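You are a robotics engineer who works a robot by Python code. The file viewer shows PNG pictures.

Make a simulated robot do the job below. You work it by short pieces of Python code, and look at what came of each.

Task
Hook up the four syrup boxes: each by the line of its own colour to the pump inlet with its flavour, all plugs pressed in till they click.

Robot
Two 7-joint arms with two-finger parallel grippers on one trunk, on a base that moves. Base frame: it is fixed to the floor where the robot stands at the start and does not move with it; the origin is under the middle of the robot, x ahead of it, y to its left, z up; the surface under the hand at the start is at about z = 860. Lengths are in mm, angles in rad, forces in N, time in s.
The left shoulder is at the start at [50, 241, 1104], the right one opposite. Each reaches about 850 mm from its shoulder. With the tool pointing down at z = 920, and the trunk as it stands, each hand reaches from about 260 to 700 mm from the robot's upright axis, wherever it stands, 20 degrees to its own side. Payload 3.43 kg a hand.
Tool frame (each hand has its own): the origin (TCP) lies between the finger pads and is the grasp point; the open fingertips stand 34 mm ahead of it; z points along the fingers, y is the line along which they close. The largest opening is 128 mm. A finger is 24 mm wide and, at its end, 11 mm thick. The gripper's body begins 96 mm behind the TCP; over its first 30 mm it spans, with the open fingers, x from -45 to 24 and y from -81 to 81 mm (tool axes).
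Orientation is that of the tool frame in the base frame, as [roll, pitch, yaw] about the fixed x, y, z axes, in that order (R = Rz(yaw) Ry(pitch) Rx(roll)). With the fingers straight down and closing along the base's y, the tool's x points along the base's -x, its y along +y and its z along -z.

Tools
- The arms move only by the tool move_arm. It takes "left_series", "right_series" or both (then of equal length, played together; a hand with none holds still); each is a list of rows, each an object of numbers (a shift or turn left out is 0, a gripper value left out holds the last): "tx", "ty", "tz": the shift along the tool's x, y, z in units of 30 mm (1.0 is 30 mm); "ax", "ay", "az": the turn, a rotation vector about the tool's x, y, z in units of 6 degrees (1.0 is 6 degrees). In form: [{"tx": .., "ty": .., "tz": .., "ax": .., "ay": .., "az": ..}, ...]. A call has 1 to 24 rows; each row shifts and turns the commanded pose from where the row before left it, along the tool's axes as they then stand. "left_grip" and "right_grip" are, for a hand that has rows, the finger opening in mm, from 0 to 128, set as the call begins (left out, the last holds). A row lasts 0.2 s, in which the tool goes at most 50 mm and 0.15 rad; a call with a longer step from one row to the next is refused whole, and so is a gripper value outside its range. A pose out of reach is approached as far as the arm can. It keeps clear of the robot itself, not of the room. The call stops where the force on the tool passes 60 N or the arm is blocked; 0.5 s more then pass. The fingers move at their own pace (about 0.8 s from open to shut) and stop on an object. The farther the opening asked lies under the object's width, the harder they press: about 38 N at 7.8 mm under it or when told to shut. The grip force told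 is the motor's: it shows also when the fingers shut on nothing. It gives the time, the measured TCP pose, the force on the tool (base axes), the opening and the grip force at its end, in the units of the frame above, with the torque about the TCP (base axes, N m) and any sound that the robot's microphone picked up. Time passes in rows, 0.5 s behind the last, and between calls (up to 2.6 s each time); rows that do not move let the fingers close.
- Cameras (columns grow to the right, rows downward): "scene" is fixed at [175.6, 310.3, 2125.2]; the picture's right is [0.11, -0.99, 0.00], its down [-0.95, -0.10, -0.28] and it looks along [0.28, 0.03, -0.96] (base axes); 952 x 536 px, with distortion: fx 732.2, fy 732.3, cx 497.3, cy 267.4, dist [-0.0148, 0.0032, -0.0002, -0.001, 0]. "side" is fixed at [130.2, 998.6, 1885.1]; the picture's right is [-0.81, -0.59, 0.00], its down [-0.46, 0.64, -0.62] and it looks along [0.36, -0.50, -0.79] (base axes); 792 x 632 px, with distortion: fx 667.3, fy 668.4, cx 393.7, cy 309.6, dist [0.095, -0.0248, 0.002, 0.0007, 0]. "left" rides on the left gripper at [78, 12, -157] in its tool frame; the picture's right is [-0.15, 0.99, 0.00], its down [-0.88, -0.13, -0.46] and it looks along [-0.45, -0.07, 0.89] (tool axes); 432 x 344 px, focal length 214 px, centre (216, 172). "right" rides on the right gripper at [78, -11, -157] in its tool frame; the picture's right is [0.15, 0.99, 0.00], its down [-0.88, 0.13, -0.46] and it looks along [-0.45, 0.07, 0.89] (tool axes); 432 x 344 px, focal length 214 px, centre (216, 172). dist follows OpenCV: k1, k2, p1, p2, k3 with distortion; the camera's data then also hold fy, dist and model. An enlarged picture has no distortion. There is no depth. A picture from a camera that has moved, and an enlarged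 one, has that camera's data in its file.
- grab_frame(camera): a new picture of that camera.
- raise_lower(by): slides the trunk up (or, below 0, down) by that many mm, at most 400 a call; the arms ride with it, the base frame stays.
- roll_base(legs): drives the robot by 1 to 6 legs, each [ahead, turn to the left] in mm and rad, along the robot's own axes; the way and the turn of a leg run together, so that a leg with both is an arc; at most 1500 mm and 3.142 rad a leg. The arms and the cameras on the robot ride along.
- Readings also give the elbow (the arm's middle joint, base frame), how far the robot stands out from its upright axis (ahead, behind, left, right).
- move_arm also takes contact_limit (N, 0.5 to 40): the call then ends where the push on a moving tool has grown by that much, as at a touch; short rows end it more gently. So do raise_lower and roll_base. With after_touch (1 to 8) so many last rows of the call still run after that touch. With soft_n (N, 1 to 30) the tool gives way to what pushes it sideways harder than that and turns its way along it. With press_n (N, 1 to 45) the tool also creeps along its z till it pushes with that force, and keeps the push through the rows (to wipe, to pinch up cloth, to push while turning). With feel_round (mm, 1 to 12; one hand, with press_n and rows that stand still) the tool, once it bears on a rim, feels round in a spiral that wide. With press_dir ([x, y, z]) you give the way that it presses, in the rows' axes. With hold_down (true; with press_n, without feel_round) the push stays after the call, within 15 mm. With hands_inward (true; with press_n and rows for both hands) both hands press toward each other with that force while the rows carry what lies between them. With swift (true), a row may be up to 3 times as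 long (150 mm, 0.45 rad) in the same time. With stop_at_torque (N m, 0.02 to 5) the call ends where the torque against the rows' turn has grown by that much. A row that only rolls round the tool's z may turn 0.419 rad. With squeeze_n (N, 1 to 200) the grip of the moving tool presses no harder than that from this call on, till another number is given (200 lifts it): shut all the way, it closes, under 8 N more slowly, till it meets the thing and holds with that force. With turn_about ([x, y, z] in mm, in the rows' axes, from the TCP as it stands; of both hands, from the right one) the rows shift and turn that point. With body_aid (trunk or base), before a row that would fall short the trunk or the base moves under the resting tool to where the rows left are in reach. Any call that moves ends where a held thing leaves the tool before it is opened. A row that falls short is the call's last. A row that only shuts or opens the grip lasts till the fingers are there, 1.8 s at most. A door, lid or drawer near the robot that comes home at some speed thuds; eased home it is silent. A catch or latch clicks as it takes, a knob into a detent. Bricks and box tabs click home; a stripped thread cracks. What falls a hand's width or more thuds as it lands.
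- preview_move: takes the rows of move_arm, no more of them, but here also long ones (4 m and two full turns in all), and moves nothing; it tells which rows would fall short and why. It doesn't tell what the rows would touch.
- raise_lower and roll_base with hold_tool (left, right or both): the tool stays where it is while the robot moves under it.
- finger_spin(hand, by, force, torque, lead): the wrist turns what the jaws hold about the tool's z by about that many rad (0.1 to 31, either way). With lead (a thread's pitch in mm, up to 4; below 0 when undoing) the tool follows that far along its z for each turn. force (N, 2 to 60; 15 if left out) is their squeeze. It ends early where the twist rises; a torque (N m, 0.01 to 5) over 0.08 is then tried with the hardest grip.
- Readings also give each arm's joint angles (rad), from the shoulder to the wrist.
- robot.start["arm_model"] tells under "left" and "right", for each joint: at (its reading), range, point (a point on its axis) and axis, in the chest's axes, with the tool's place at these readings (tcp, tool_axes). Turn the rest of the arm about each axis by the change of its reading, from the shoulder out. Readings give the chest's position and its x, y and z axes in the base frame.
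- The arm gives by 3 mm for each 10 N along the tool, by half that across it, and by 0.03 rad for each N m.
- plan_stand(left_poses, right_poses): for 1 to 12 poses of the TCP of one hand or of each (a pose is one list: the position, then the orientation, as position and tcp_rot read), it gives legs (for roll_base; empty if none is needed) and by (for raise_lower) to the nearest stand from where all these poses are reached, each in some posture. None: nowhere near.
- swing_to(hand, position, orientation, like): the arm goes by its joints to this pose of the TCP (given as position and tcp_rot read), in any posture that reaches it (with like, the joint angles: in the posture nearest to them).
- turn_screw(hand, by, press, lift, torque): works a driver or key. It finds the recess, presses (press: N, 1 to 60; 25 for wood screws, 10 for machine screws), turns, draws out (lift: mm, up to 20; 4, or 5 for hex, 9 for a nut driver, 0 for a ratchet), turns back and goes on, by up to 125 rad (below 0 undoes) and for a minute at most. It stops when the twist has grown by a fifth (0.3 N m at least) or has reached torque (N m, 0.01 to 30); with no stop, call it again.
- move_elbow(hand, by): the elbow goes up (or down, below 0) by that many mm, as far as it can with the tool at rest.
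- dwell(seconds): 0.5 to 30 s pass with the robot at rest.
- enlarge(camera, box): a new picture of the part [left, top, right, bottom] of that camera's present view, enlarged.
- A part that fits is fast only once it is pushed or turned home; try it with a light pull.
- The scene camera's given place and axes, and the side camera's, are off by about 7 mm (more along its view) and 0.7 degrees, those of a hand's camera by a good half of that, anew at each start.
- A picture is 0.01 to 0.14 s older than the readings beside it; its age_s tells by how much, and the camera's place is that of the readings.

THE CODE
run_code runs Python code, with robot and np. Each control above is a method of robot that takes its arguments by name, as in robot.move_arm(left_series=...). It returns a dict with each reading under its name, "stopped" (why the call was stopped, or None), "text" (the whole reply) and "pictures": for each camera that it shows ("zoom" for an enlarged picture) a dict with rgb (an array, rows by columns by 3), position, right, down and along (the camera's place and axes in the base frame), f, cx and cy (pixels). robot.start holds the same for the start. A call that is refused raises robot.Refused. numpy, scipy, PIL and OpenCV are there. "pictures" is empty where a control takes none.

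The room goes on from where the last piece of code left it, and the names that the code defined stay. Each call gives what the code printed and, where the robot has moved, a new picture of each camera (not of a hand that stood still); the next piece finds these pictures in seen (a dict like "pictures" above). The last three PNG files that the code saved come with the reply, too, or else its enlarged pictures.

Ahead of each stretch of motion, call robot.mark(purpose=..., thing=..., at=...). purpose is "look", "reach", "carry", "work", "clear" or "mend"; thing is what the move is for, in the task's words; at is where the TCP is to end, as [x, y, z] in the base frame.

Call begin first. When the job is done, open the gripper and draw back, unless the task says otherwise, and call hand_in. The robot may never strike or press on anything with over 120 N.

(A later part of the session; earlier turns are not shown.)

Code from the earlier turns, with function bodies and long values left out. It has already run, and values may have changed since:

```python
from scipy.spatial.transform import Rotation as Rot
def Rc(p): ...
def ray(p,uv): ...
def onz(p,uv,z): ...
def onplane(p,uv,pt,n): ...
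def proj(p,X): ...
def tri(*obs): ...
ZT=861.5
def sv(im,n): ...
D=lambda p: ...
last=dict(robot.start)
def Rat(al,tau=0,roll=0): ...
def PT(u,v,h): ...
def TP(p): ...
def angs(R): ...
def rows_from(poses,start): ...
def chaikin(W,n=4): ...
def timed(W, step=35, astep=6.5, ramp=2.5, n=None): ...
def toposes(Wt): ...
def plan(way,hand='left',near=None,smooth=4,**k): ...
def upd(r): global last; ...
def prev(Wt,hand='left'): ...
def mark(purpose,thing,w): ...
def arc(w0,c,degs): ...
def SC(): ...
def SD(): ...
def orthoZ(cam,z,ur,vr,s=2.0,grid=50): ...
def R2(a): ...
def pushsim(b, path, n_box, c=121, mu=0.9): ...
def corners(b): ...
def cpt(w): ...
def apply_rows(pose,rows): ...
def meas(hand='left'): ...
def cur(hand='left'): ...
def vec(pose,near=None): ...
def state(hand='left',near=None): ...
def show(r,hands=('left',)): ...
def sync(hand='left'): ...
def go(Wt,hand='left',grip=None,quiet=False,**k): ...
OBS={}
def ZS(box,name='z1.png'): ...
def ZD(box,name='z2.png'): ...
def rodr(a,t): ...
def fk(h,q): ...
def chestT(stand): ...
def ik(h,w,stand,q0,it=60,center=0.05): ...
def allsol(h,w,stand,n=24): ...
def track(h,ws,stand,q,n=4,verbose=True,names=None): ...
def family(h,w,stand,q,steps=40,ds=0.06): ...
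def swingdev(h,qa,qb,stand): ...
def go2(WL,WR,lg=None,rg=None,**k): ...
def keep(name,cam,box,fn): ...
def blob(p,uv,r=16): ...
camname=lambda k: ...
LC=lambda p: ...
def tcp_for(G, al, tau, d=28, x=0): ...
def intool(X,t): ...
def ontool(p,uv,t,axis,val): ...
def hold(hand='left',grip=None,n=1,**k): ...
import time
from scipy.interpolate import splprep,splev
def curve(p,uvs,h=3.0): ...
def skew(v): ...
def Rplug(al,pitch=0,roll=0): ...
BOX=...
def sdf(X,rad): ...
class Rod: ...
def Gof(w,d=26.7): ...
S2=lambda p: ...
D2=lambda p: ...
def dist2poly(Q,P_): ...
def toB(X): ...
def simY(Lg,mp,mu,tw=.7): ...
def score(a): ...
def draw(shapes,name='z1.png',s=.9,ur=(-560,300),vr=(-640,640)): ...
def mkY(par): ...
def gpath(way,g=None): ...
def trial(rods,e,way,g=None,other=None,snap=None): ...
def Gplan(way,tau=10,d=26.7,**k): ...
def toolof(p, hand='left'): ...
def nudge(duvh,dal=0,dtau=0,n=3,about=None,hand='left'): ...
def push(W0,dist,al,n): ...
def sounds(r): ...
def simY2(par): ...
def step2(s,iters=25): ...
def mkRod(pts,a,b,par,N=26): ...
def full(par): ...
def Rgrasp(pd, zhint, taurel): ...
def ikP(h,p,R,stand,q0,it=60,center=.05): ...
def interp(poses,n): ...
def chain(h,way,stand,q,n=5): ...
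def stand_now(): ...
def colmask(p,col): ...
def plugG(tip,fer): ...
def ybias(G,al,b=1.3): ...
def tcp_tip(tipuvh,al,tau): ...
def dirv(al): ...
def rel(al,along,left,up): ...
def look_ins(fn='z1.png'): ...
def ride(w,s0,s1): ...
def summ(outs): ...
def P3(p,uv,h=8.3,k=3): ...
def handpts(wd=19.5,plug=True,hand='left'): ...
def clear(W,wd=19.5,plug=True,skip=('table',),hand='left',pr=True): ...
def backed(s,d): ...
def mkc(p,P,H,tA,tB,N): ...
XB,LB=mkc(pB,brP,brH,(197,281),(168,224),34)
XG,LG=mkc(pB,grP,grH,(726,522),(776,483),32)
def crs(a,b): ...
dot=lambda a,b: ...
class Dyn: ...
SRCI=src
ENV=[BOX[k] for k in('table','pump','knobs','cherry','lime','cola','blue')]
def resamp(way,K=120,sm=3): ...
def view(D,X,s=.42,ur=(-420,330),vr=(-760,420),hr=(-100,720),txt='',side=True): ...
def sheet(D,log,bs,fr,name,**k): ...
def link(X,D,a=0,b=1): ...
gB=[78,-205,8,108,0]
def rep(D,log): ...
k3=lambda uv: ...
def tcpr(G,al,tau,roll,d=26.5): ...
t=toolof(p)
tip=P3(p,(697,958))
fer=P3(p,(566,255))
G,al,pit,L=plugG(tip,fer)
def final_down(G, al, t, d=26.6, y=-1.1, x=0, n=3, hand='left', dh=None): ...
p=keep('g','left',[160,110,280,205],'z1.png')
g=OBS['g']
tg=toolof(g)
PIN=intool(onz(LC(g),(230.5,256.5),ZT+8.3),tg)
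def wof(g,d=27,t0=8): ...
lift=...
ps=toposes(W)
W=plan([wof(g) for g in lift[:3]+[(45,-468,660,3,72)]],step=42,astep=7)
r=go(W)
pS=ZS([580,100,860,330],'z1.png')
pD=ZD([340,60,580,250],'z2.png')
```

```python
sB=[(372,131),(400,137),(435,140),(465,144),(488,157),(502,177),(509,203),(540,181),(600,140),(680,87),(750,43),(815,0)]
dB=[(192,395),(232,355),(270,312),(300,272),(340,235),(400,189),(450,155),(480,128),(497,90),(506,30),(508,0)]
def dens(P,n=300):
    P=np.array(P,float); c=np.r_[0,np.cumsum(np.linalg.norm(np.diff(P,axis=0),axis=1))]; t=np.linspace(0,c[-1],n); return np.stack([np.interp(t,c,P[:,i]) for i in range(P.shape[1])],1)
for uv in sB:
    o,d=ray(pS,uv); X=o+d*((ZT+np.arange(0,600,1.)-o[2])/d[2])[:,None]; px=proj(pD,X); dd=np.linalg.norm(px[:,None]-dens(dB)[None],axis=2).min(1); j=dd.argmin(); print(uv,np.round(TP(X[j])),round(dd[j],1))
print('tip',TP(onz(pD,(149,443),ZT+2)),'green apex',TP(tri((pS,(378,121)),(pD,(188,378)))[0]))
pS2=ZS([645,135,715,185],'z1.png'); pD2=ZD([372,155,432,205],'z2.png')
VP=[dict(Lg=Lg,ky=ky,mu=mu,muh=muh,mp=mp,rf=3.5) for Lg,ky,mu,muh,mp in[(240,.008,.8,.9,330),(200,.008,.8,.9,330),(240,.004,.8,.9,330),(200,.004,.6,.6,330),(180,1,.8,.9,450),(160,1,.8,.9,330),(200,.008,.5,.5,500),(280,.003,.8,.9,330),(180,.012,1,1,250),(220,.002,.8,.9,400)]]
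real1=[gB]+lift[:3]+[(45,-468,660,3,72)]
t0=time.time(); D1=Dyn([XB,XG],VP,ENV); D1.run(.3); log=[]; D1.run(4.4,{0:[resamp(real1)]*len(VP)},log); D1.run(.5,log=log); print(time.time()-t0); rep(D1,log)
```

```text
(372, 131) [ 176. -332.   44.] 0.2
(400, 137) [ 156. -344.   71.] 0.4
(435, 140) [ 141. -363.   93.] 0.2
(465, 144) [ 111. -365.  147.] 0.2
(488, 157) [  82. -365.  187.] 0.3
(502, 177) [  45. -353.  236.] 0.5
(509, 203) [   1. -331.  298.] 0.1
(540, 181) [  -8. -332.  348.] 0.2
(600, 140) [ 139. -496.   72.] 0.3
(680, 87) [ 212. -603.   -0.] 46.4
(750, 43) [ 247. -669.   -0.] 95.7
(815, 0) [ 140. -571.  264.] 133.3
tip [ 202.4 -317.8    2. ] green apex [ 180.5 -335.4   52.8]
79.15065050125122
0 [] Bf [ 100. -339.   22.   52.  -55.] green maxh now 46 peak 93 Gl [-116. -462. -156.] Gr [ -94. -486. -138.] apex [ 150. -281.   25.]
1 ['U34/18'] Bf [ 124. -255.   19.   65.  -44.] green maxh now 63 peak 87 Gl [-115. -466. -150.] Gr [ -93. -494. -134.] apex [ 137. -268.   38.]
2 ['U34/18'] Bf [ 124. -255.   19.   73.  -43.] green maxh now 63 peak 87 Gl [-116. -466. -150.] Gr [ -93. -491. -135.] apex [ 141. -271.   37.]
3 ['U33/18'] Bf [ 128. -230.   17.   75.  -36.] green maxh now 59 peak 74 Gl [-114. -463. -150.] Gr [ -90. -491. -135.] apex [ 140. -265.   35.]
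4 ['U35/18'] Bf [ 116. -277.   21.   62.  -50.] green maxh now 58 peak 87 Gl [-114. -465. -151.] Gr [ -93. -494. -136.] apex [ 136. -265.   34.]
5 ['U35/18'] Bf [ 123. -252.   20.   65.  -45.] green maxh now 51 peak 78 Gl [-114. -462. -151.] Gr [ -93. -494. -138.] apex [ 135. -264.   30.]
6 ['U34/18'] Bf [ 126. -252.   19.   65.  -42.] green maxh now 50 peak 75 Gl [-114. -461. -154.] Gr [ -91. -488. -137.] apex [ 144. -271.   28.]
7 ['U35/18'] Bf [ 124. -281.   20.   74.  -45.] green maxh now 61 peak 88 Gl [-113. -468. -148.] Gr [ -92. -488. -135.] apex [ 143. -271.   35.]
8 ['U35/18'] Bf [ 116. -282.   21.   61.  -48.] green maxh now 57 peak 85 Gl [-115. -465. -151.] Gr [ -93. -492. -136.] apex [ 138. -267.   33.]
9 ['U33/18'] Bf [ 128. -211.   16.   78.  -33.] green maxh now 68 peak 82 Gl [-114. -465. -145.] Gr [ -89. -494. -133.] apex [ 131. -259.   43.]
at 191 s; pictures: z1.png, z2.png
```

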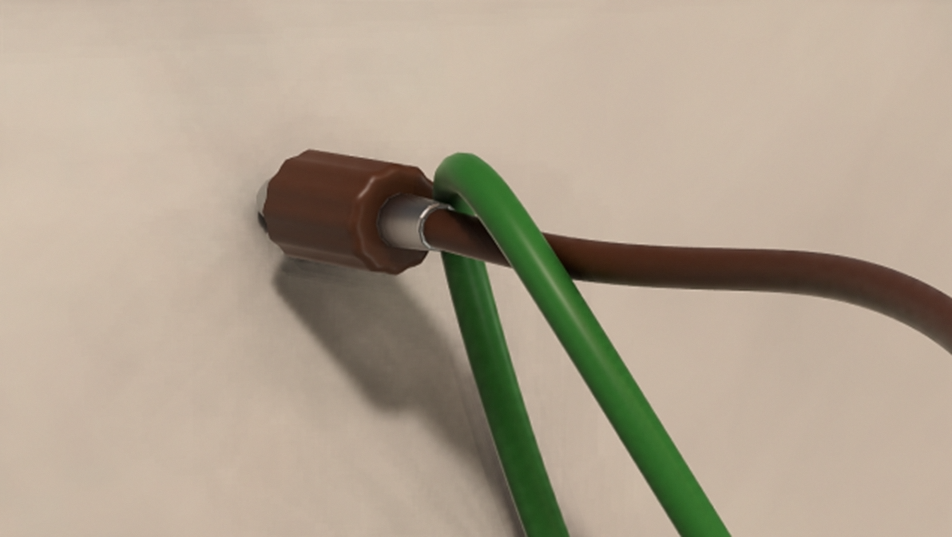

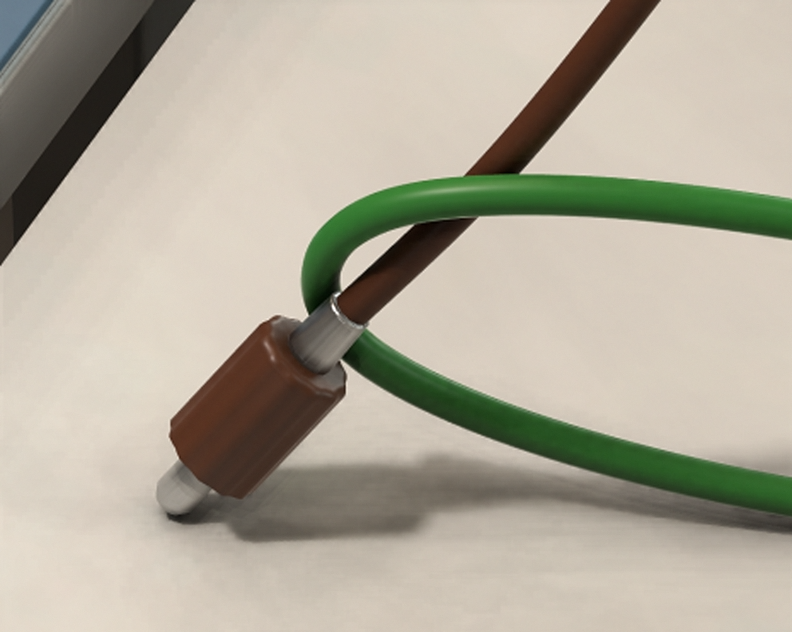

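```python
src=SRCI.replace("np.array([.6,1,1])","np.stack([g('tw',.6),g('one',1),g('one',1)],1)[:,None]"); ns={}; exec(src,globals(),ns); Dyn.__init__=ns['__init__']; SRCI=src
obsB=np.array([(202,-318,2),(176,-332,44),(156,-344,71),(141,-363,93),(111,-365,147),(82,-365,187),(45,-353,236),(1,-331,298),(-8,-332,348)],float)
VP=[dict(Lg=Lg,ky=ky,tw=tw,mu=mu,muh=.8,mp=mp,rf=4.5) for Lg,ky,tw,mu,mp in[(200,1,1.5,.8,330),(220,1,1.5,.8,330),(200,1,3,.8,330),(220,1,.8,1,330),(240,.012,1.5,.8,330),(240,.008,2,.8,250),(200,1,1.5,.8,200),(270,.008,1.3,.8,330),(180,1,4,.8,250),(220,.012,2.5,1,200)]]
t0=time.time(); D1=Dyn([XB,XG],VP,ENV); D1.dt=2.2e-4; D1.run(.2); log=[]; D1.run(4.,{0:[resamp(real1)]*len(VP)},log); D1.run(.4,log=log); print(time.time()-t0); rep(D1,log)
for b in range(D1.B): X=dens(D1.x[b,:D1.off[1]]); print(b,round(np.linalg.norm(obsB[:,None]-X[None],axis=2).min(1).mean()),np.round(D1.x[b,[16,18,20,26,36]]).tolist())
```

```text
63.022496938705444
0 [] Bf [ 116. -316.   23.   40.  -58.] green maxh now 53 peak 87 Gl [-117. -463. -156.] Gr [ -95. -489. -137.] apex [ 147. -280.   28.]
1 [] Bf [  97. -367.   24.   30.  -63.] green maxh now 15 peak 90 Gl [-120. -454. -162.] Gr [-100. -483. -143.] apex [ 158. -296.    8.]
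2 ['U34/18'] Bf [ 142. -265.   21.   54.  -48.] green maxh now 67 peak 80 Gl [-114. -464. -153.] Gr [ -92. -492. -133.] apex [ 145. -278.   41.]
3 [] Bf [  82. -370.   24.   38.  -64.] green maxh now 24 peak 93 Gl [-118. -458. -160.] Gr [ -97. -485. -142.] apex [ 154. -288.   13.]
4 [] Bf [  77. -388.   27.   20.  -67.] green maxh now 11 peak 95 Gl [-119. -453. -166.] Gr [-101. -484. -145.] apex [ 165. -308.    7.]
5 [] Bf [ 106. -391.   25.   18.  -64.] green maxh now 17 peak 88 Gl [-119. -451. -170.] Gr [-108. -470. -152.] apex [ 177. -328.    5.]
6 [] Bf [ 104. -355.   24.   35.  -60.] green maxh now 25 peak 86 Gl [-120. -456. -160.] Gr [-100. -483. -143.] apex [ 155. -290.   13.]
7 [] Bf [  71. -593.   98.  -55.  -49.] green maxh now 16 peak 99 Gl [-117. -452. -165.] Gr [-104. -470. -148.] apex [ 169. -306.    5.]
8 ['U35/17'] Bf [ 143. -258.   20.   55.  -45.] green maxh now 58 peak 73 Gl [-113. -461. -153.] Gr [ -92. -487. -135.] apex [ 145. -272.   34.]
9 [] Bf [  87. -378.   25.   21.  -66.] green maxh now 15 peak 86 Gl [-119. -453. -165.] Gr [-106. -476. -146.] apex [ 161. -301.    5.]
0 56 [[-53.0, -348.0, 373.0], [-68.0, -334.0, 337.0], [-57.0, -342.0, 299.0], [19.0, -364.0, 203.0], [127.0, -306.0, -1.0]]
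1 76 [[-71.0, -361.0, 374.0], [-88.0, -352.0, 338.0], [-78.0, -363.0, 301.0], [-0.0, -393.0, 209.0], [108.0, -361.0, -1.0]]
2 46 [[-9.0, -329.0, 373.0], [-17.0, -307.0, 340.0], [-7.0, -312.0, 301.0], [54.0, -337.0, 195.0], [153.0, -250.0, -1.0]]
3 94 [[-91.0, -398.0, 368.0], [-111.0, -401.0, 332.0], [-96.0, -414.0, 297.0], [-9.0, -416.0, 208.0], [92.0, -362.0, -1.0]]
4 92 [[-79.0, -356.0, 382.0], [-97.0, -345.0, 347.0], [-88.0, -357.0, 310.0], [-15.0, -395.0, 216.0], [87.0, -385.0, 1.0]]
5 75 [[-62.0, -359.0, 376.0], [-77.0, -349.0, 340.0], [-67.0, -360.0, 303.0], [6.0, -397.0, 209.0], [118.0, -387.0, -1.0]]
6 70 [[-67.0, -364.0, 371.0], [-84.0, -356.0, 335.0], [-73.0, -366.0, 298.0], [5.0, -392.0, 205.0], [116.0, -346.0, -1.0]]
7 189 [[-73.0, -363.0, 374.0], [-85.0, -356.0, 336.0], [-77.0, -378.0, 304.0], [-16.0, -469.0, 244.0], [82.0, -608.0, 76.0]]
8 48 [[0.0, -329.0, 372.0], [-6.0, -306.0, 338.0], [2.0, -311.0, 299.0], [55.0, -337.0, 190.0], [154.0, -241.0, -0.0]]
9 77 [[-57.0, -339.0, 383.0], [-72.0, -324.0, 349.0], [-65.0, -334.0, 311.0], [-1.0, -381.0, 215.0], [98.0, -374.0, -1.0]]
at 191 s; pictures: none, as the robot has not moved
```

```python
W=plan([wof((15,-455,785,-13,81))],step=30,astep=6); print(len(W),prev(W))
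r=go(W)
pS=ZS([580,100,860,330],'z1.png'); pD=ZD([340,60,580,250],'z2.png')
```

```text
7 every row is in reach
left meas [ -10.2 -447.9  786.   -13.1   89.3   -0.2] aim [ -11.3 -448.9  785.5  -13.    89.    -0. ] F [ 0.3  0.5 -0.4] T [-0.03, 0.02, 0.01] w 17.2 gf 37.9 q [0.16, 2.42, 0.58, 1.33, -2.25, 1.63, -2.28]
t 192.5 stopped None {} base [-12.5, 64.3, -1.338] chest [-13.5, 63.1, 1203.5]
at 194 s; pictures: scene, left, side, z1.png, z2.png
```

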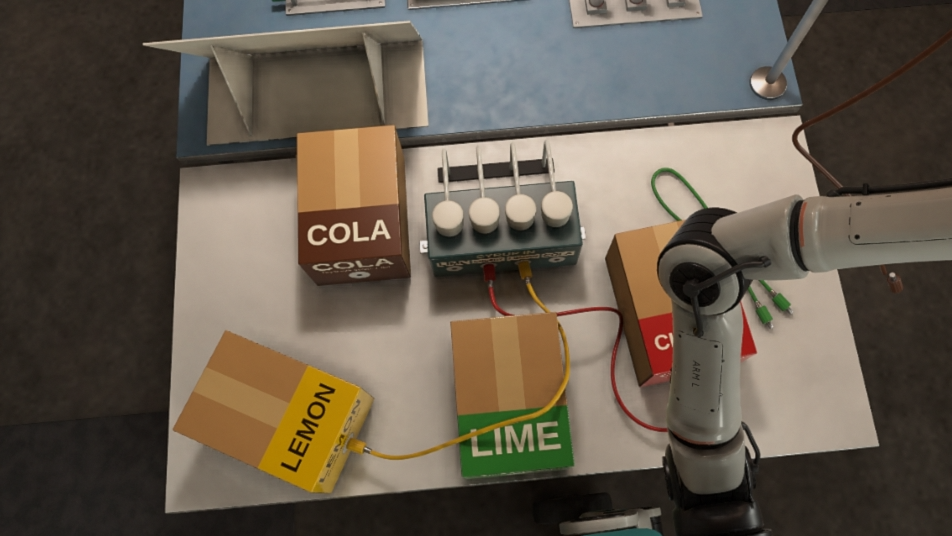

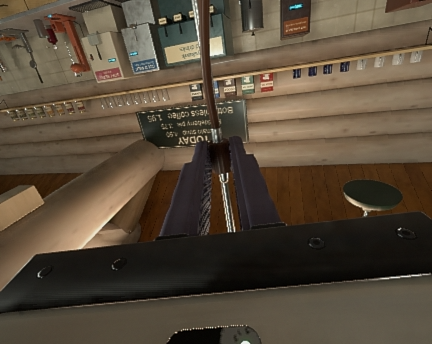

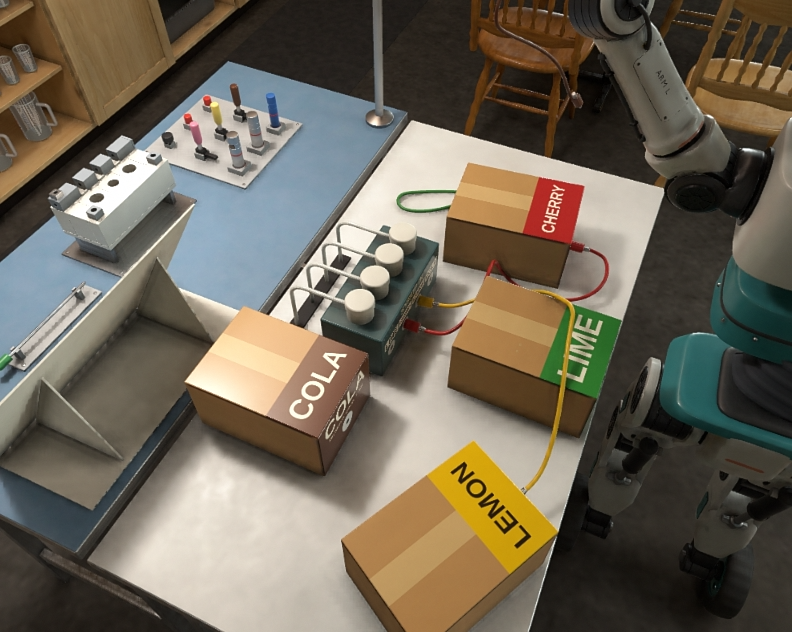

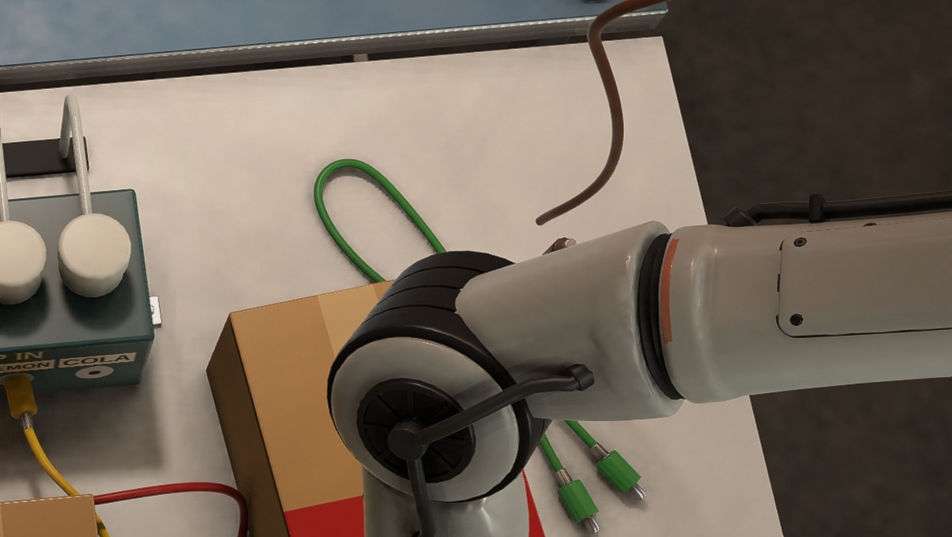

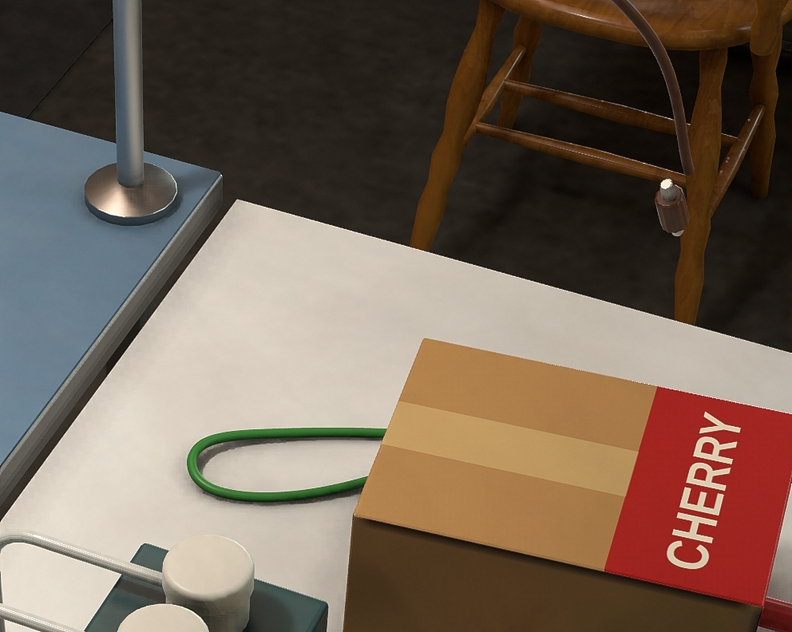

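```python
r=upd(robot.dwell(seconds=3))
pS=ZS([640,0,952,330],'z1.png'); pD=ZD([380,0,660,230],'z2.png')
```

```text
at 201 s; pictures: scene, side, z1.png, z2.png
```

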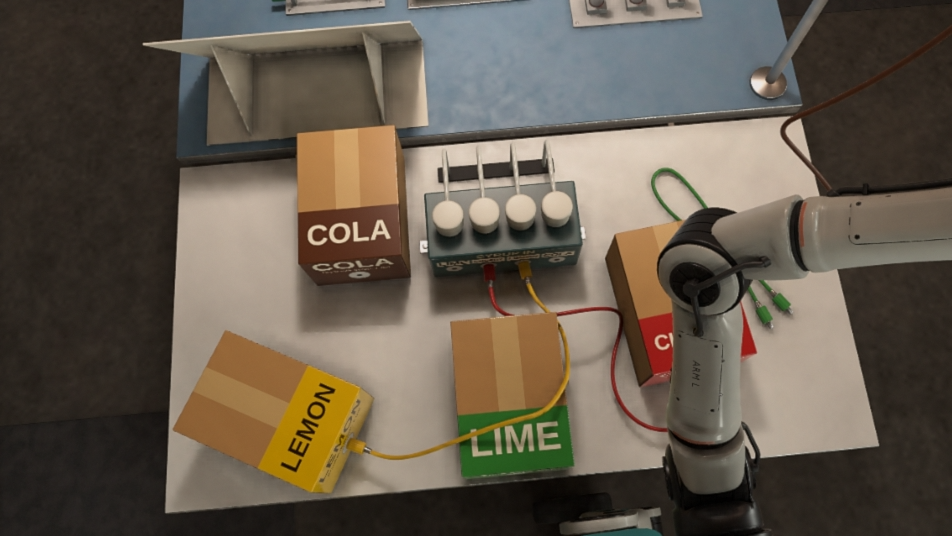

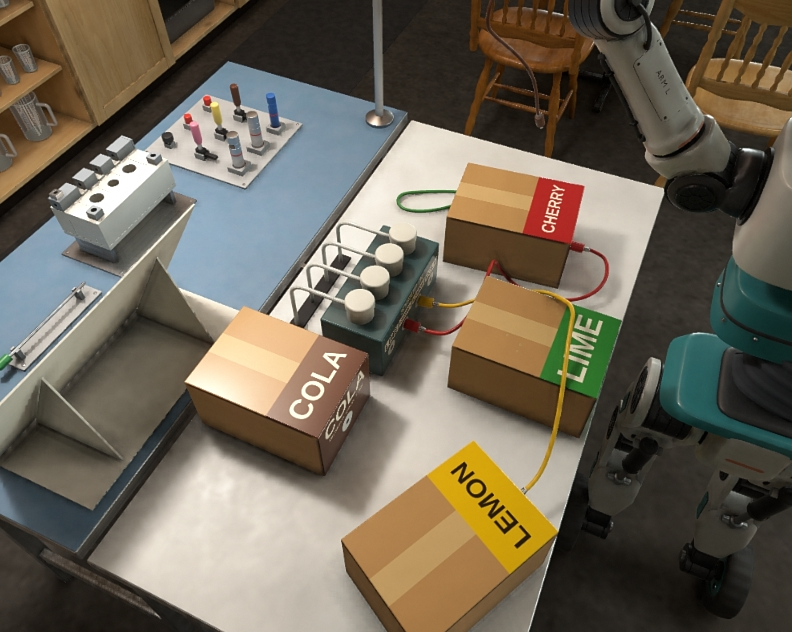

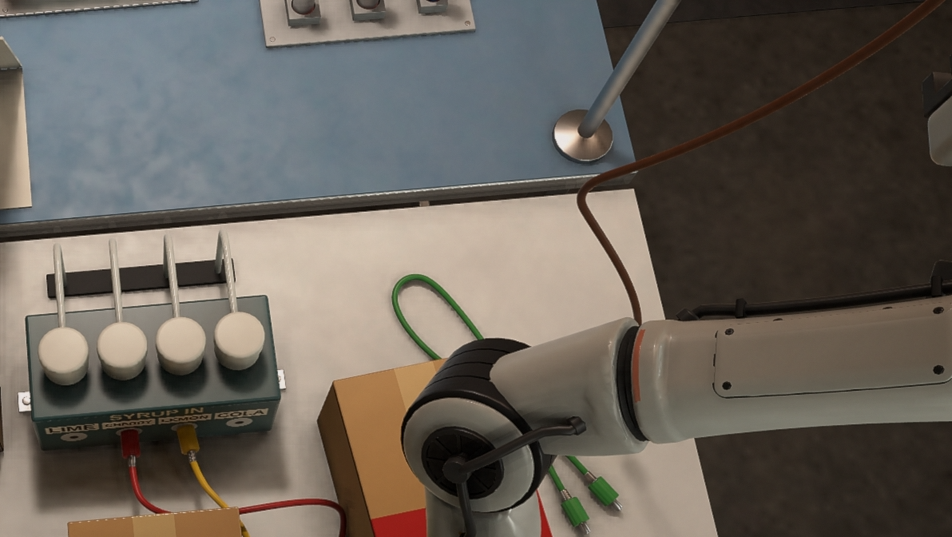

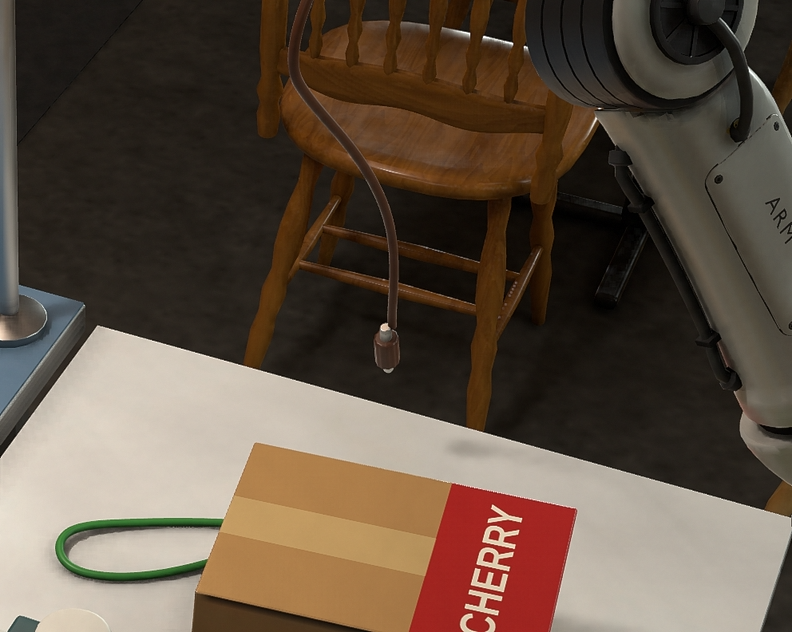

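```python
dB=[(306,0),(297,35),(294,70),(308,100),(340,135),(372,180),(390,225),(393,280),(392,325)]
for uv in [(640,322),(630,290),(610,250),(590,218),(582,200),(600,177),(650,160)]:
    o,d=ray(pS,uv); X=o+d*((ZT+np.arange(0,600,1.)-o[2])/d[2])[:,None]; px=proj(pD,X); dd=np.linalg.norm(px[:,None]-dens(dB)[None],axis=2).min(1); j=dd.argmin(); print(uv,np.round(TP(X[j])),round(dd[j],1),np.round(px[j]))
for h in(80,110,140,170): print(h,TP(onz(pD,(388,373),ZT+h)), 'len',np.linalg.norm(onplane(pD,(388,373),onz(pD,(388,373),ZT+h),pD['along'])-onplane(pD,(386,326),onz(pD,(388,373),ZT+h),pD['along'])),'dia',np.linalg.norm(onplane(pD,(374,352),onz(pD,(388,373),ZT+h+27),pD['along'])-onplane(pD,(399.5,352),onz(pD,(388,373),ZT+h+27),pD['along'])))
```

```text
(640, 322) [ -24. -427.  296.] 0.1 [382. 204.]
(630, 290) [ -10. -406.  336.] 0.5 [359. 162.]
(610, 250) [  10. -377.  378.] 0.6 [324. 118.]
(590, 218) [  22. -349.  416.] 0.6 [299.  79.]
(582, 200) [  20. -330.  452.] 0.6 [297.  39.]
(600, 177) [  25. -336.  476.] 12.2 [296.  -7.]
(650, 160) [  49. -389.  451.] 25.6 [285. -14.]
80 [ -24.4 -535.3   80. ] len 38.29774399609144 dia 20.16851790853189
110 [ -33.2 -495.7  110. ] len 37.08579264268465 dia 19.51156436202936
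140 [ -41.9 -456.   140. ] len 35.87384128927779 dia 18.854610815526744
170 [ -50.6 -416.4  170. ] len 34.66188993587122 dia 18.19765726902408
at 201 s; pictures: none, as the robot has not moved
```

```python
pS=ZS([330,240,730,480],'z1.png'); pD=ZD([390,220,640,510],'z2.png')
```

```text
at 206 s; pictures: z1.png, z2.png
```

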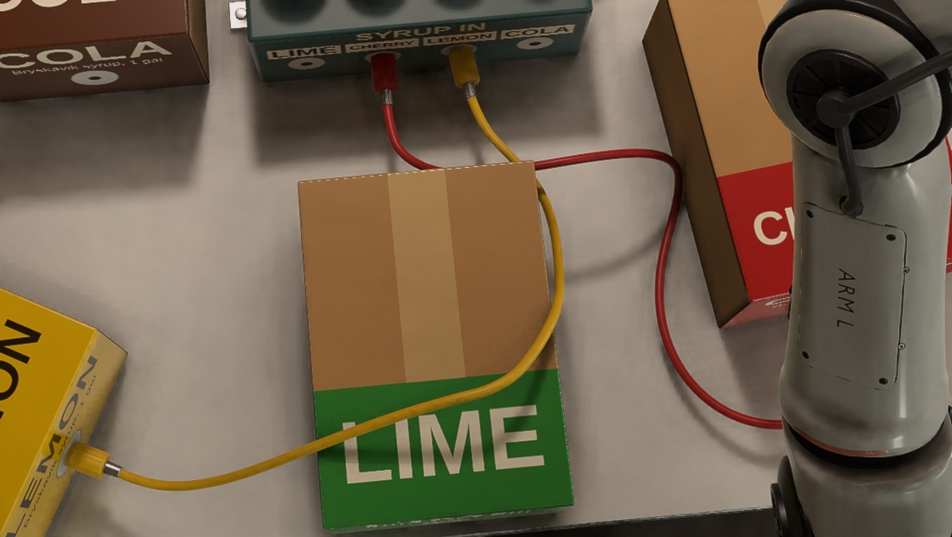

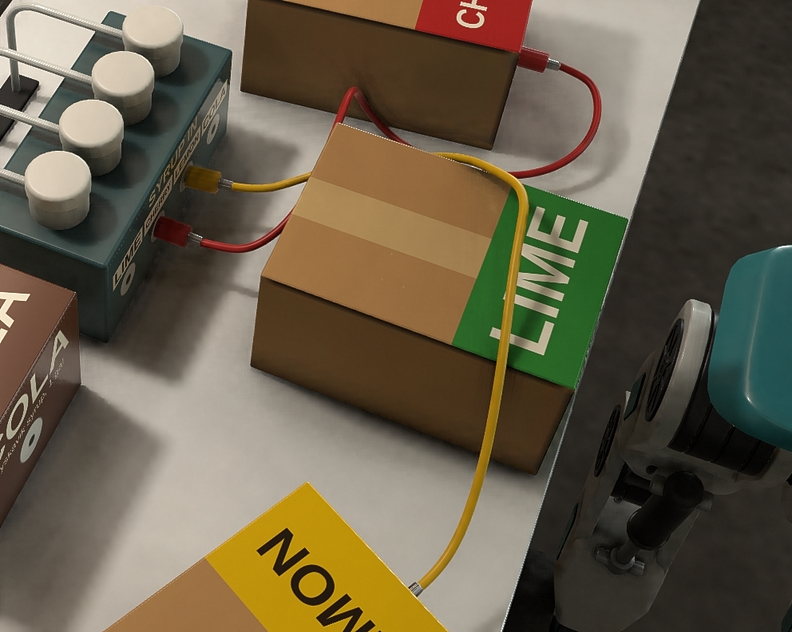

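```python
def mk3(X,tA,tB,N,s=8.):
    X=np.array(X,float); t,_=splprep(X.T,s=s); Y=np.array(splev(np.linspace(0,1,900),t)).T; c=np.r_[0,np.cumsum(np.linalg.norm(np.diff(Y,axis=0),axis=1))]
    X=np.stack([np.interp(np.linspace(0,c[-1],N+1),c,Y[:,i]) for i in range(3)],1); f=lambda t,e:e+53*(np.array(t)-e)/np.linalg.norm(np.array(t)-e); print('len',round(c[-1])); return np.vstack([f(tA,X[0]),X,f(tB,X[-1])])
rp=[(390,103),(394,135),(408,158),(432,168),(480,169),(535,166),(580,159),(630,153),(665,158),(680,178),(676,210),(664,260),(659,305),(668,350),(695,392),(735,416),(780,425)]; rh=[44,46,52,58,66,72,74,70,62,50,35,15,5,4,10,22,33]
XR=mk3([TP(onz(pS,uv,ZT+h)) for uv,h in zip(rp,rh)]+[(-300,-297,40),(-262,-301,42)],(9,28,44),(-209,-295,42),32)
yp=[(473,97),(483,122),(500,145),(520,163),(541,190),(555,225),(560,270),(553,315),(535,350),(500,382),(450,400),(400,415),(316,447),(260,470),(200,485),(160,484),(122,472)]; yh=[44,46,52,61,75,95,112,126,133,134,134,134,132,112,82,60,45]
XY=mk3([TP(onz(pS,uv,ZT+h)) for uv,h in zip(yp,yh)],(9,-31.5,44),(-276,294,43),32); print(np.round(XR[::3]).tolist(),np.round(XY[::3]).tolist())
# brown alone: carry the model on to the hanging state
sel=[1,4,5,6]; VPb=[VP[i] for i in sel]
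def clone(D,bs,rods,extra,env):
    Xs=[D.x[0,D.off[r]:D.off[r+1]] for r in rods]+extra; N_=Dyn(Xs,[D.pars[b] for b in bs],env); k=N_.kap()
    for i in range(len(Xs)):
        a,b_=N_.off[i],N_.off[i+1]
        if i<len(rods):
            o=D.off[rods[i]]; m=b_-a; N_.x[:,a:b_]=D.x[bs,o:o+m]; N_.R[:,a:b_-1]=D.R[bs,o:o+m-1]; N_.k0[:,a:b_-2]=D.k0[bs,o:o+m-2]; N_.l[a:b_-1]=D.l[o:o+m-1]
        else:
            N_.k0[:,a:b_-2]=k[:,a:b_-2]
            for j in(a,b_-2): N_.hold[j]=(N_.x[:,j:j+2].copy(),N_.R[:,j].copy())
    N_.dt=D.dt; return N_
ENV2=[BOX[k] for k in('table','pump','knobs','cherry','lime','cola','blue','lemon')]
t0=time.time(); DH=clone(D1,sel,[0],[],ENV2); DH.run(1.5,{0:[resamp([(45,-468,660,3,72),(15,-455,785,-13,81)])]*4}); DH.run(1.5); print(time.time()-t0)
for b in range(4): print(np.round(DH.x[b,[16,18,20,22,26,36]]).tolist())
```

```text
len 619
len 586
[[12.0, 28.0, 44.0], [-78.0, 22.0, 49.0], [-104.0, -25.0, 64.0], [-107.0, -82.0, 72.0], [-104.0, -140.0, 72.0], [-120.0, -187.0, 52.0], [-167.0, -177.0, 20.0], [-221.0, -166.0, 4.0], [-275.0, -182.0, 9.0], [-306.0, -226.0, 29.0], [-308.0, -282.0, 39.0], [-262.0, -301.0, 42.0]] [[10.0, -31.0, 44.0], [-76.0, -51.0, 49.0], [-119.0, -77.0, 71.0], [-165.0, -86.0, 98.0], [-214.0, -78.0, 121.0], [-259.0, -50.0, 134.0], [-279.0, 0.0, 134.0], [-291.0, 54.0, 135.0], [-305.0, 106.0, 128.0], [-315.0, 153.0, 103.0], [-316.0, 198.0, 71.0], [-301.0, 243.0, 45.0]]
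18.520394325256348
[[-13.0, -346.0, 476.0], [-15.0, -333.0, 438.0], [-15.0, -352.0, 403.0], [-13.0, -383.0, 375.0], [-9.0, -441.0, 316.0], [-2.0, -544.0, 100.0]]
[[-25.0, -339.0, 482.0], [-29.0, -325.0, 444.0], [-28.0, -346.0, 410.0], [-24.0, -379.0, 385.0], [-16.0, -444.0, 333.0], [3.0, -573.0, 133.0]]
[[-18.0, -354.0, 477.0], [-24.0, -345.0, 437.0], [-23.0, -367.0, 403.0], [-16.0, -400.0, 378.0], [-0.0, -464.0, 328.0], [35.0, -604.0, 138.0]]
[[-7.0, -351.0, 473.0], [-8.0, -338.0, 435.0], [-9.0, -358.0, 400.0], [-8.0, -389.0, 372.0], [-7.0, -449.0, 314.0], [-5.0, -558.0, 102.0]]
at 206 s; pictures: none, as the robot has not moved
```

```python
VH=[dict(Lg=200,tw=1.5,mu=.8,muh=.8,mp=330,rf=4.5),dict(Lg=220,tw=1.5,mu=.5,muh=.6,mp=400,rf=4.5),dict(Lg=205,tw=1.5,mu=1.,muh=1.,mp=260,rf=4.5,ky=.012)]
DH2=clone(DH,[0,0,0],[0],[],ENV2); DH2=clone(DH2,[0,1,2],[0],[],ENV2); DH2.pars=VH; DH2=clone(DH2,[0,1,2],[0],[],ENV2)
gtop=(-90,-390,860,-22,86)
DH2.run(1.2,{0:[resamp([(15,-455,785,-13,81),gtop])]*3}); DH2.run(1.2); print(np.round(DH2.x[:,[18,36]]))
def laysim(PA,dv=580,T=4.0,pref=None):
    D=clone(DH2,[0,1,2]*len(PA),[0],[XR,XY],ENV2); sh=np.array([-16,dv,0]); D.x[:,:D.off[1]]+=sh; g0_=np.array(gtop,float); g0_[:3]+=sh; D.cols=[(130,40,20),(230,0,0),(230,190,0)]
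    log=[]; D.run(T,{0:[resamp([g0_]+PA[b//3]) for b in range(D.B)]},log); D.run(.3,log=log)
    for b in range(D.B): print(b,'Bf',np.round(D.pose(D.pB[0])[b]),'F',np.round(D.F[b,:2].sum(0),1),'mid',np.round(D.x[b,[6,12,18,24]]).astype(int).tolist())
    return D,log
end=[(-50,-85,130,0,0),(-44,-91,44,0,0)]
PA=[[(-80,380,760,-15,80),(-70,300,520,-5,55),(-60,60,280,0,20)]+end,
    [(40,480,760,0,75),(-20,380,500,0,45),(-60,100,280,0,15)]+end,
    [(20,400,760,0,75),(-120,330,520,10,50),(-130,60,300,0,15)]+end]
t0=time.time(); DL,logL=laysim(PA); print(time.time()-t0)
```

```text
[[[ -88. -283.  505.]
  [-109. -456.  147.]]

 [[ -88. -272.  510.]
  [-111. -463.  161.]]

 [[ -88. -276.  508.]
  [-112. -480.  167.]]]
0 Bf [-104.  215.   13.   36.  -25.] F [0.1 0.1 1.5] mid [[-129, -72, 126], [-181, 6, 206], [-273, 51, 257], [-267, 83, 150]]
1 Bf [-85. 204.  14.  34. -28.] F [0.2 0.1 1.8] mid [[-130, -72, 125], [-174, 10, 207], [-261, 56, 264], [-250, 79, 157]]
2 Bf [-102.  210.   13.   38.  -27.] F [0.3 0.2 0.5] mid [[-113, -50, 127], [-158, 31, 210], [-247, 61, 274], [-251, 79, 164]]
3 Bf [-36. 260.   8.  48.  -2.] F [-0.   0.3  2.5] mid [[-121, -67, 133], [-179, 32, 176], [-267, 107, 173], [-221, 110, 71]]
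4 Bf [-48. 234.  12.  46. -22.] F [0.  0.2 2.7] mid [[-119, -67, 133], [-154, 29, 202], [-241, 83, 244], [-216, 96, 138]]
5 Bf [-33. 263.  10.  49.  -8.] F [0.1 0.2 0.9] mid [[-113, -46, 127], [-166, 52, 180], [-263, 112, 185], [-214, 111, 86]]
6 Bf [-47. 231.  10.  38. -11.] F [0.1 0.  1.6] mid [[-129, -72, 126], [-180, 20, 190], [-266, 94, 216], [-239, 108, 109]]
7 Bf [-87. 237.  13.  47. -25.] F [0.2 0.  1.8] mid [[-129, -72, 125], [-172, 14, 204], [-259, 65, 253], [-241, 90, 146]]
8 Bf [-48. 229.  11.  38. -14.] F [0.2 0.2 0.7] mid [[-113, -47, 127], [-164, 44, 194], [-259, 99, 227], [-235, 105, 119]]
79.67867469787598
at 206 s; pictures: none, as the robot has not moved
```

```python
kw=dict(s=.36,ur=(-450,330),vr=(-420,680),hr=(-60,880))
sheet(DL,logL,[0,3,6],(.3,.45,.62,1),'m1.png',**kw)
sv(np.vstack([np.hstack([view(DL,logL[-1][3*i+j],side=False,s=.45,ur=(-450,330),vr=(-420,680),txt=str(3*i+j)) for j in range(3)]) for i in range(3)]),'m2.png')
```

```text
at 206 s; pictures: m1.png, m2.png
```

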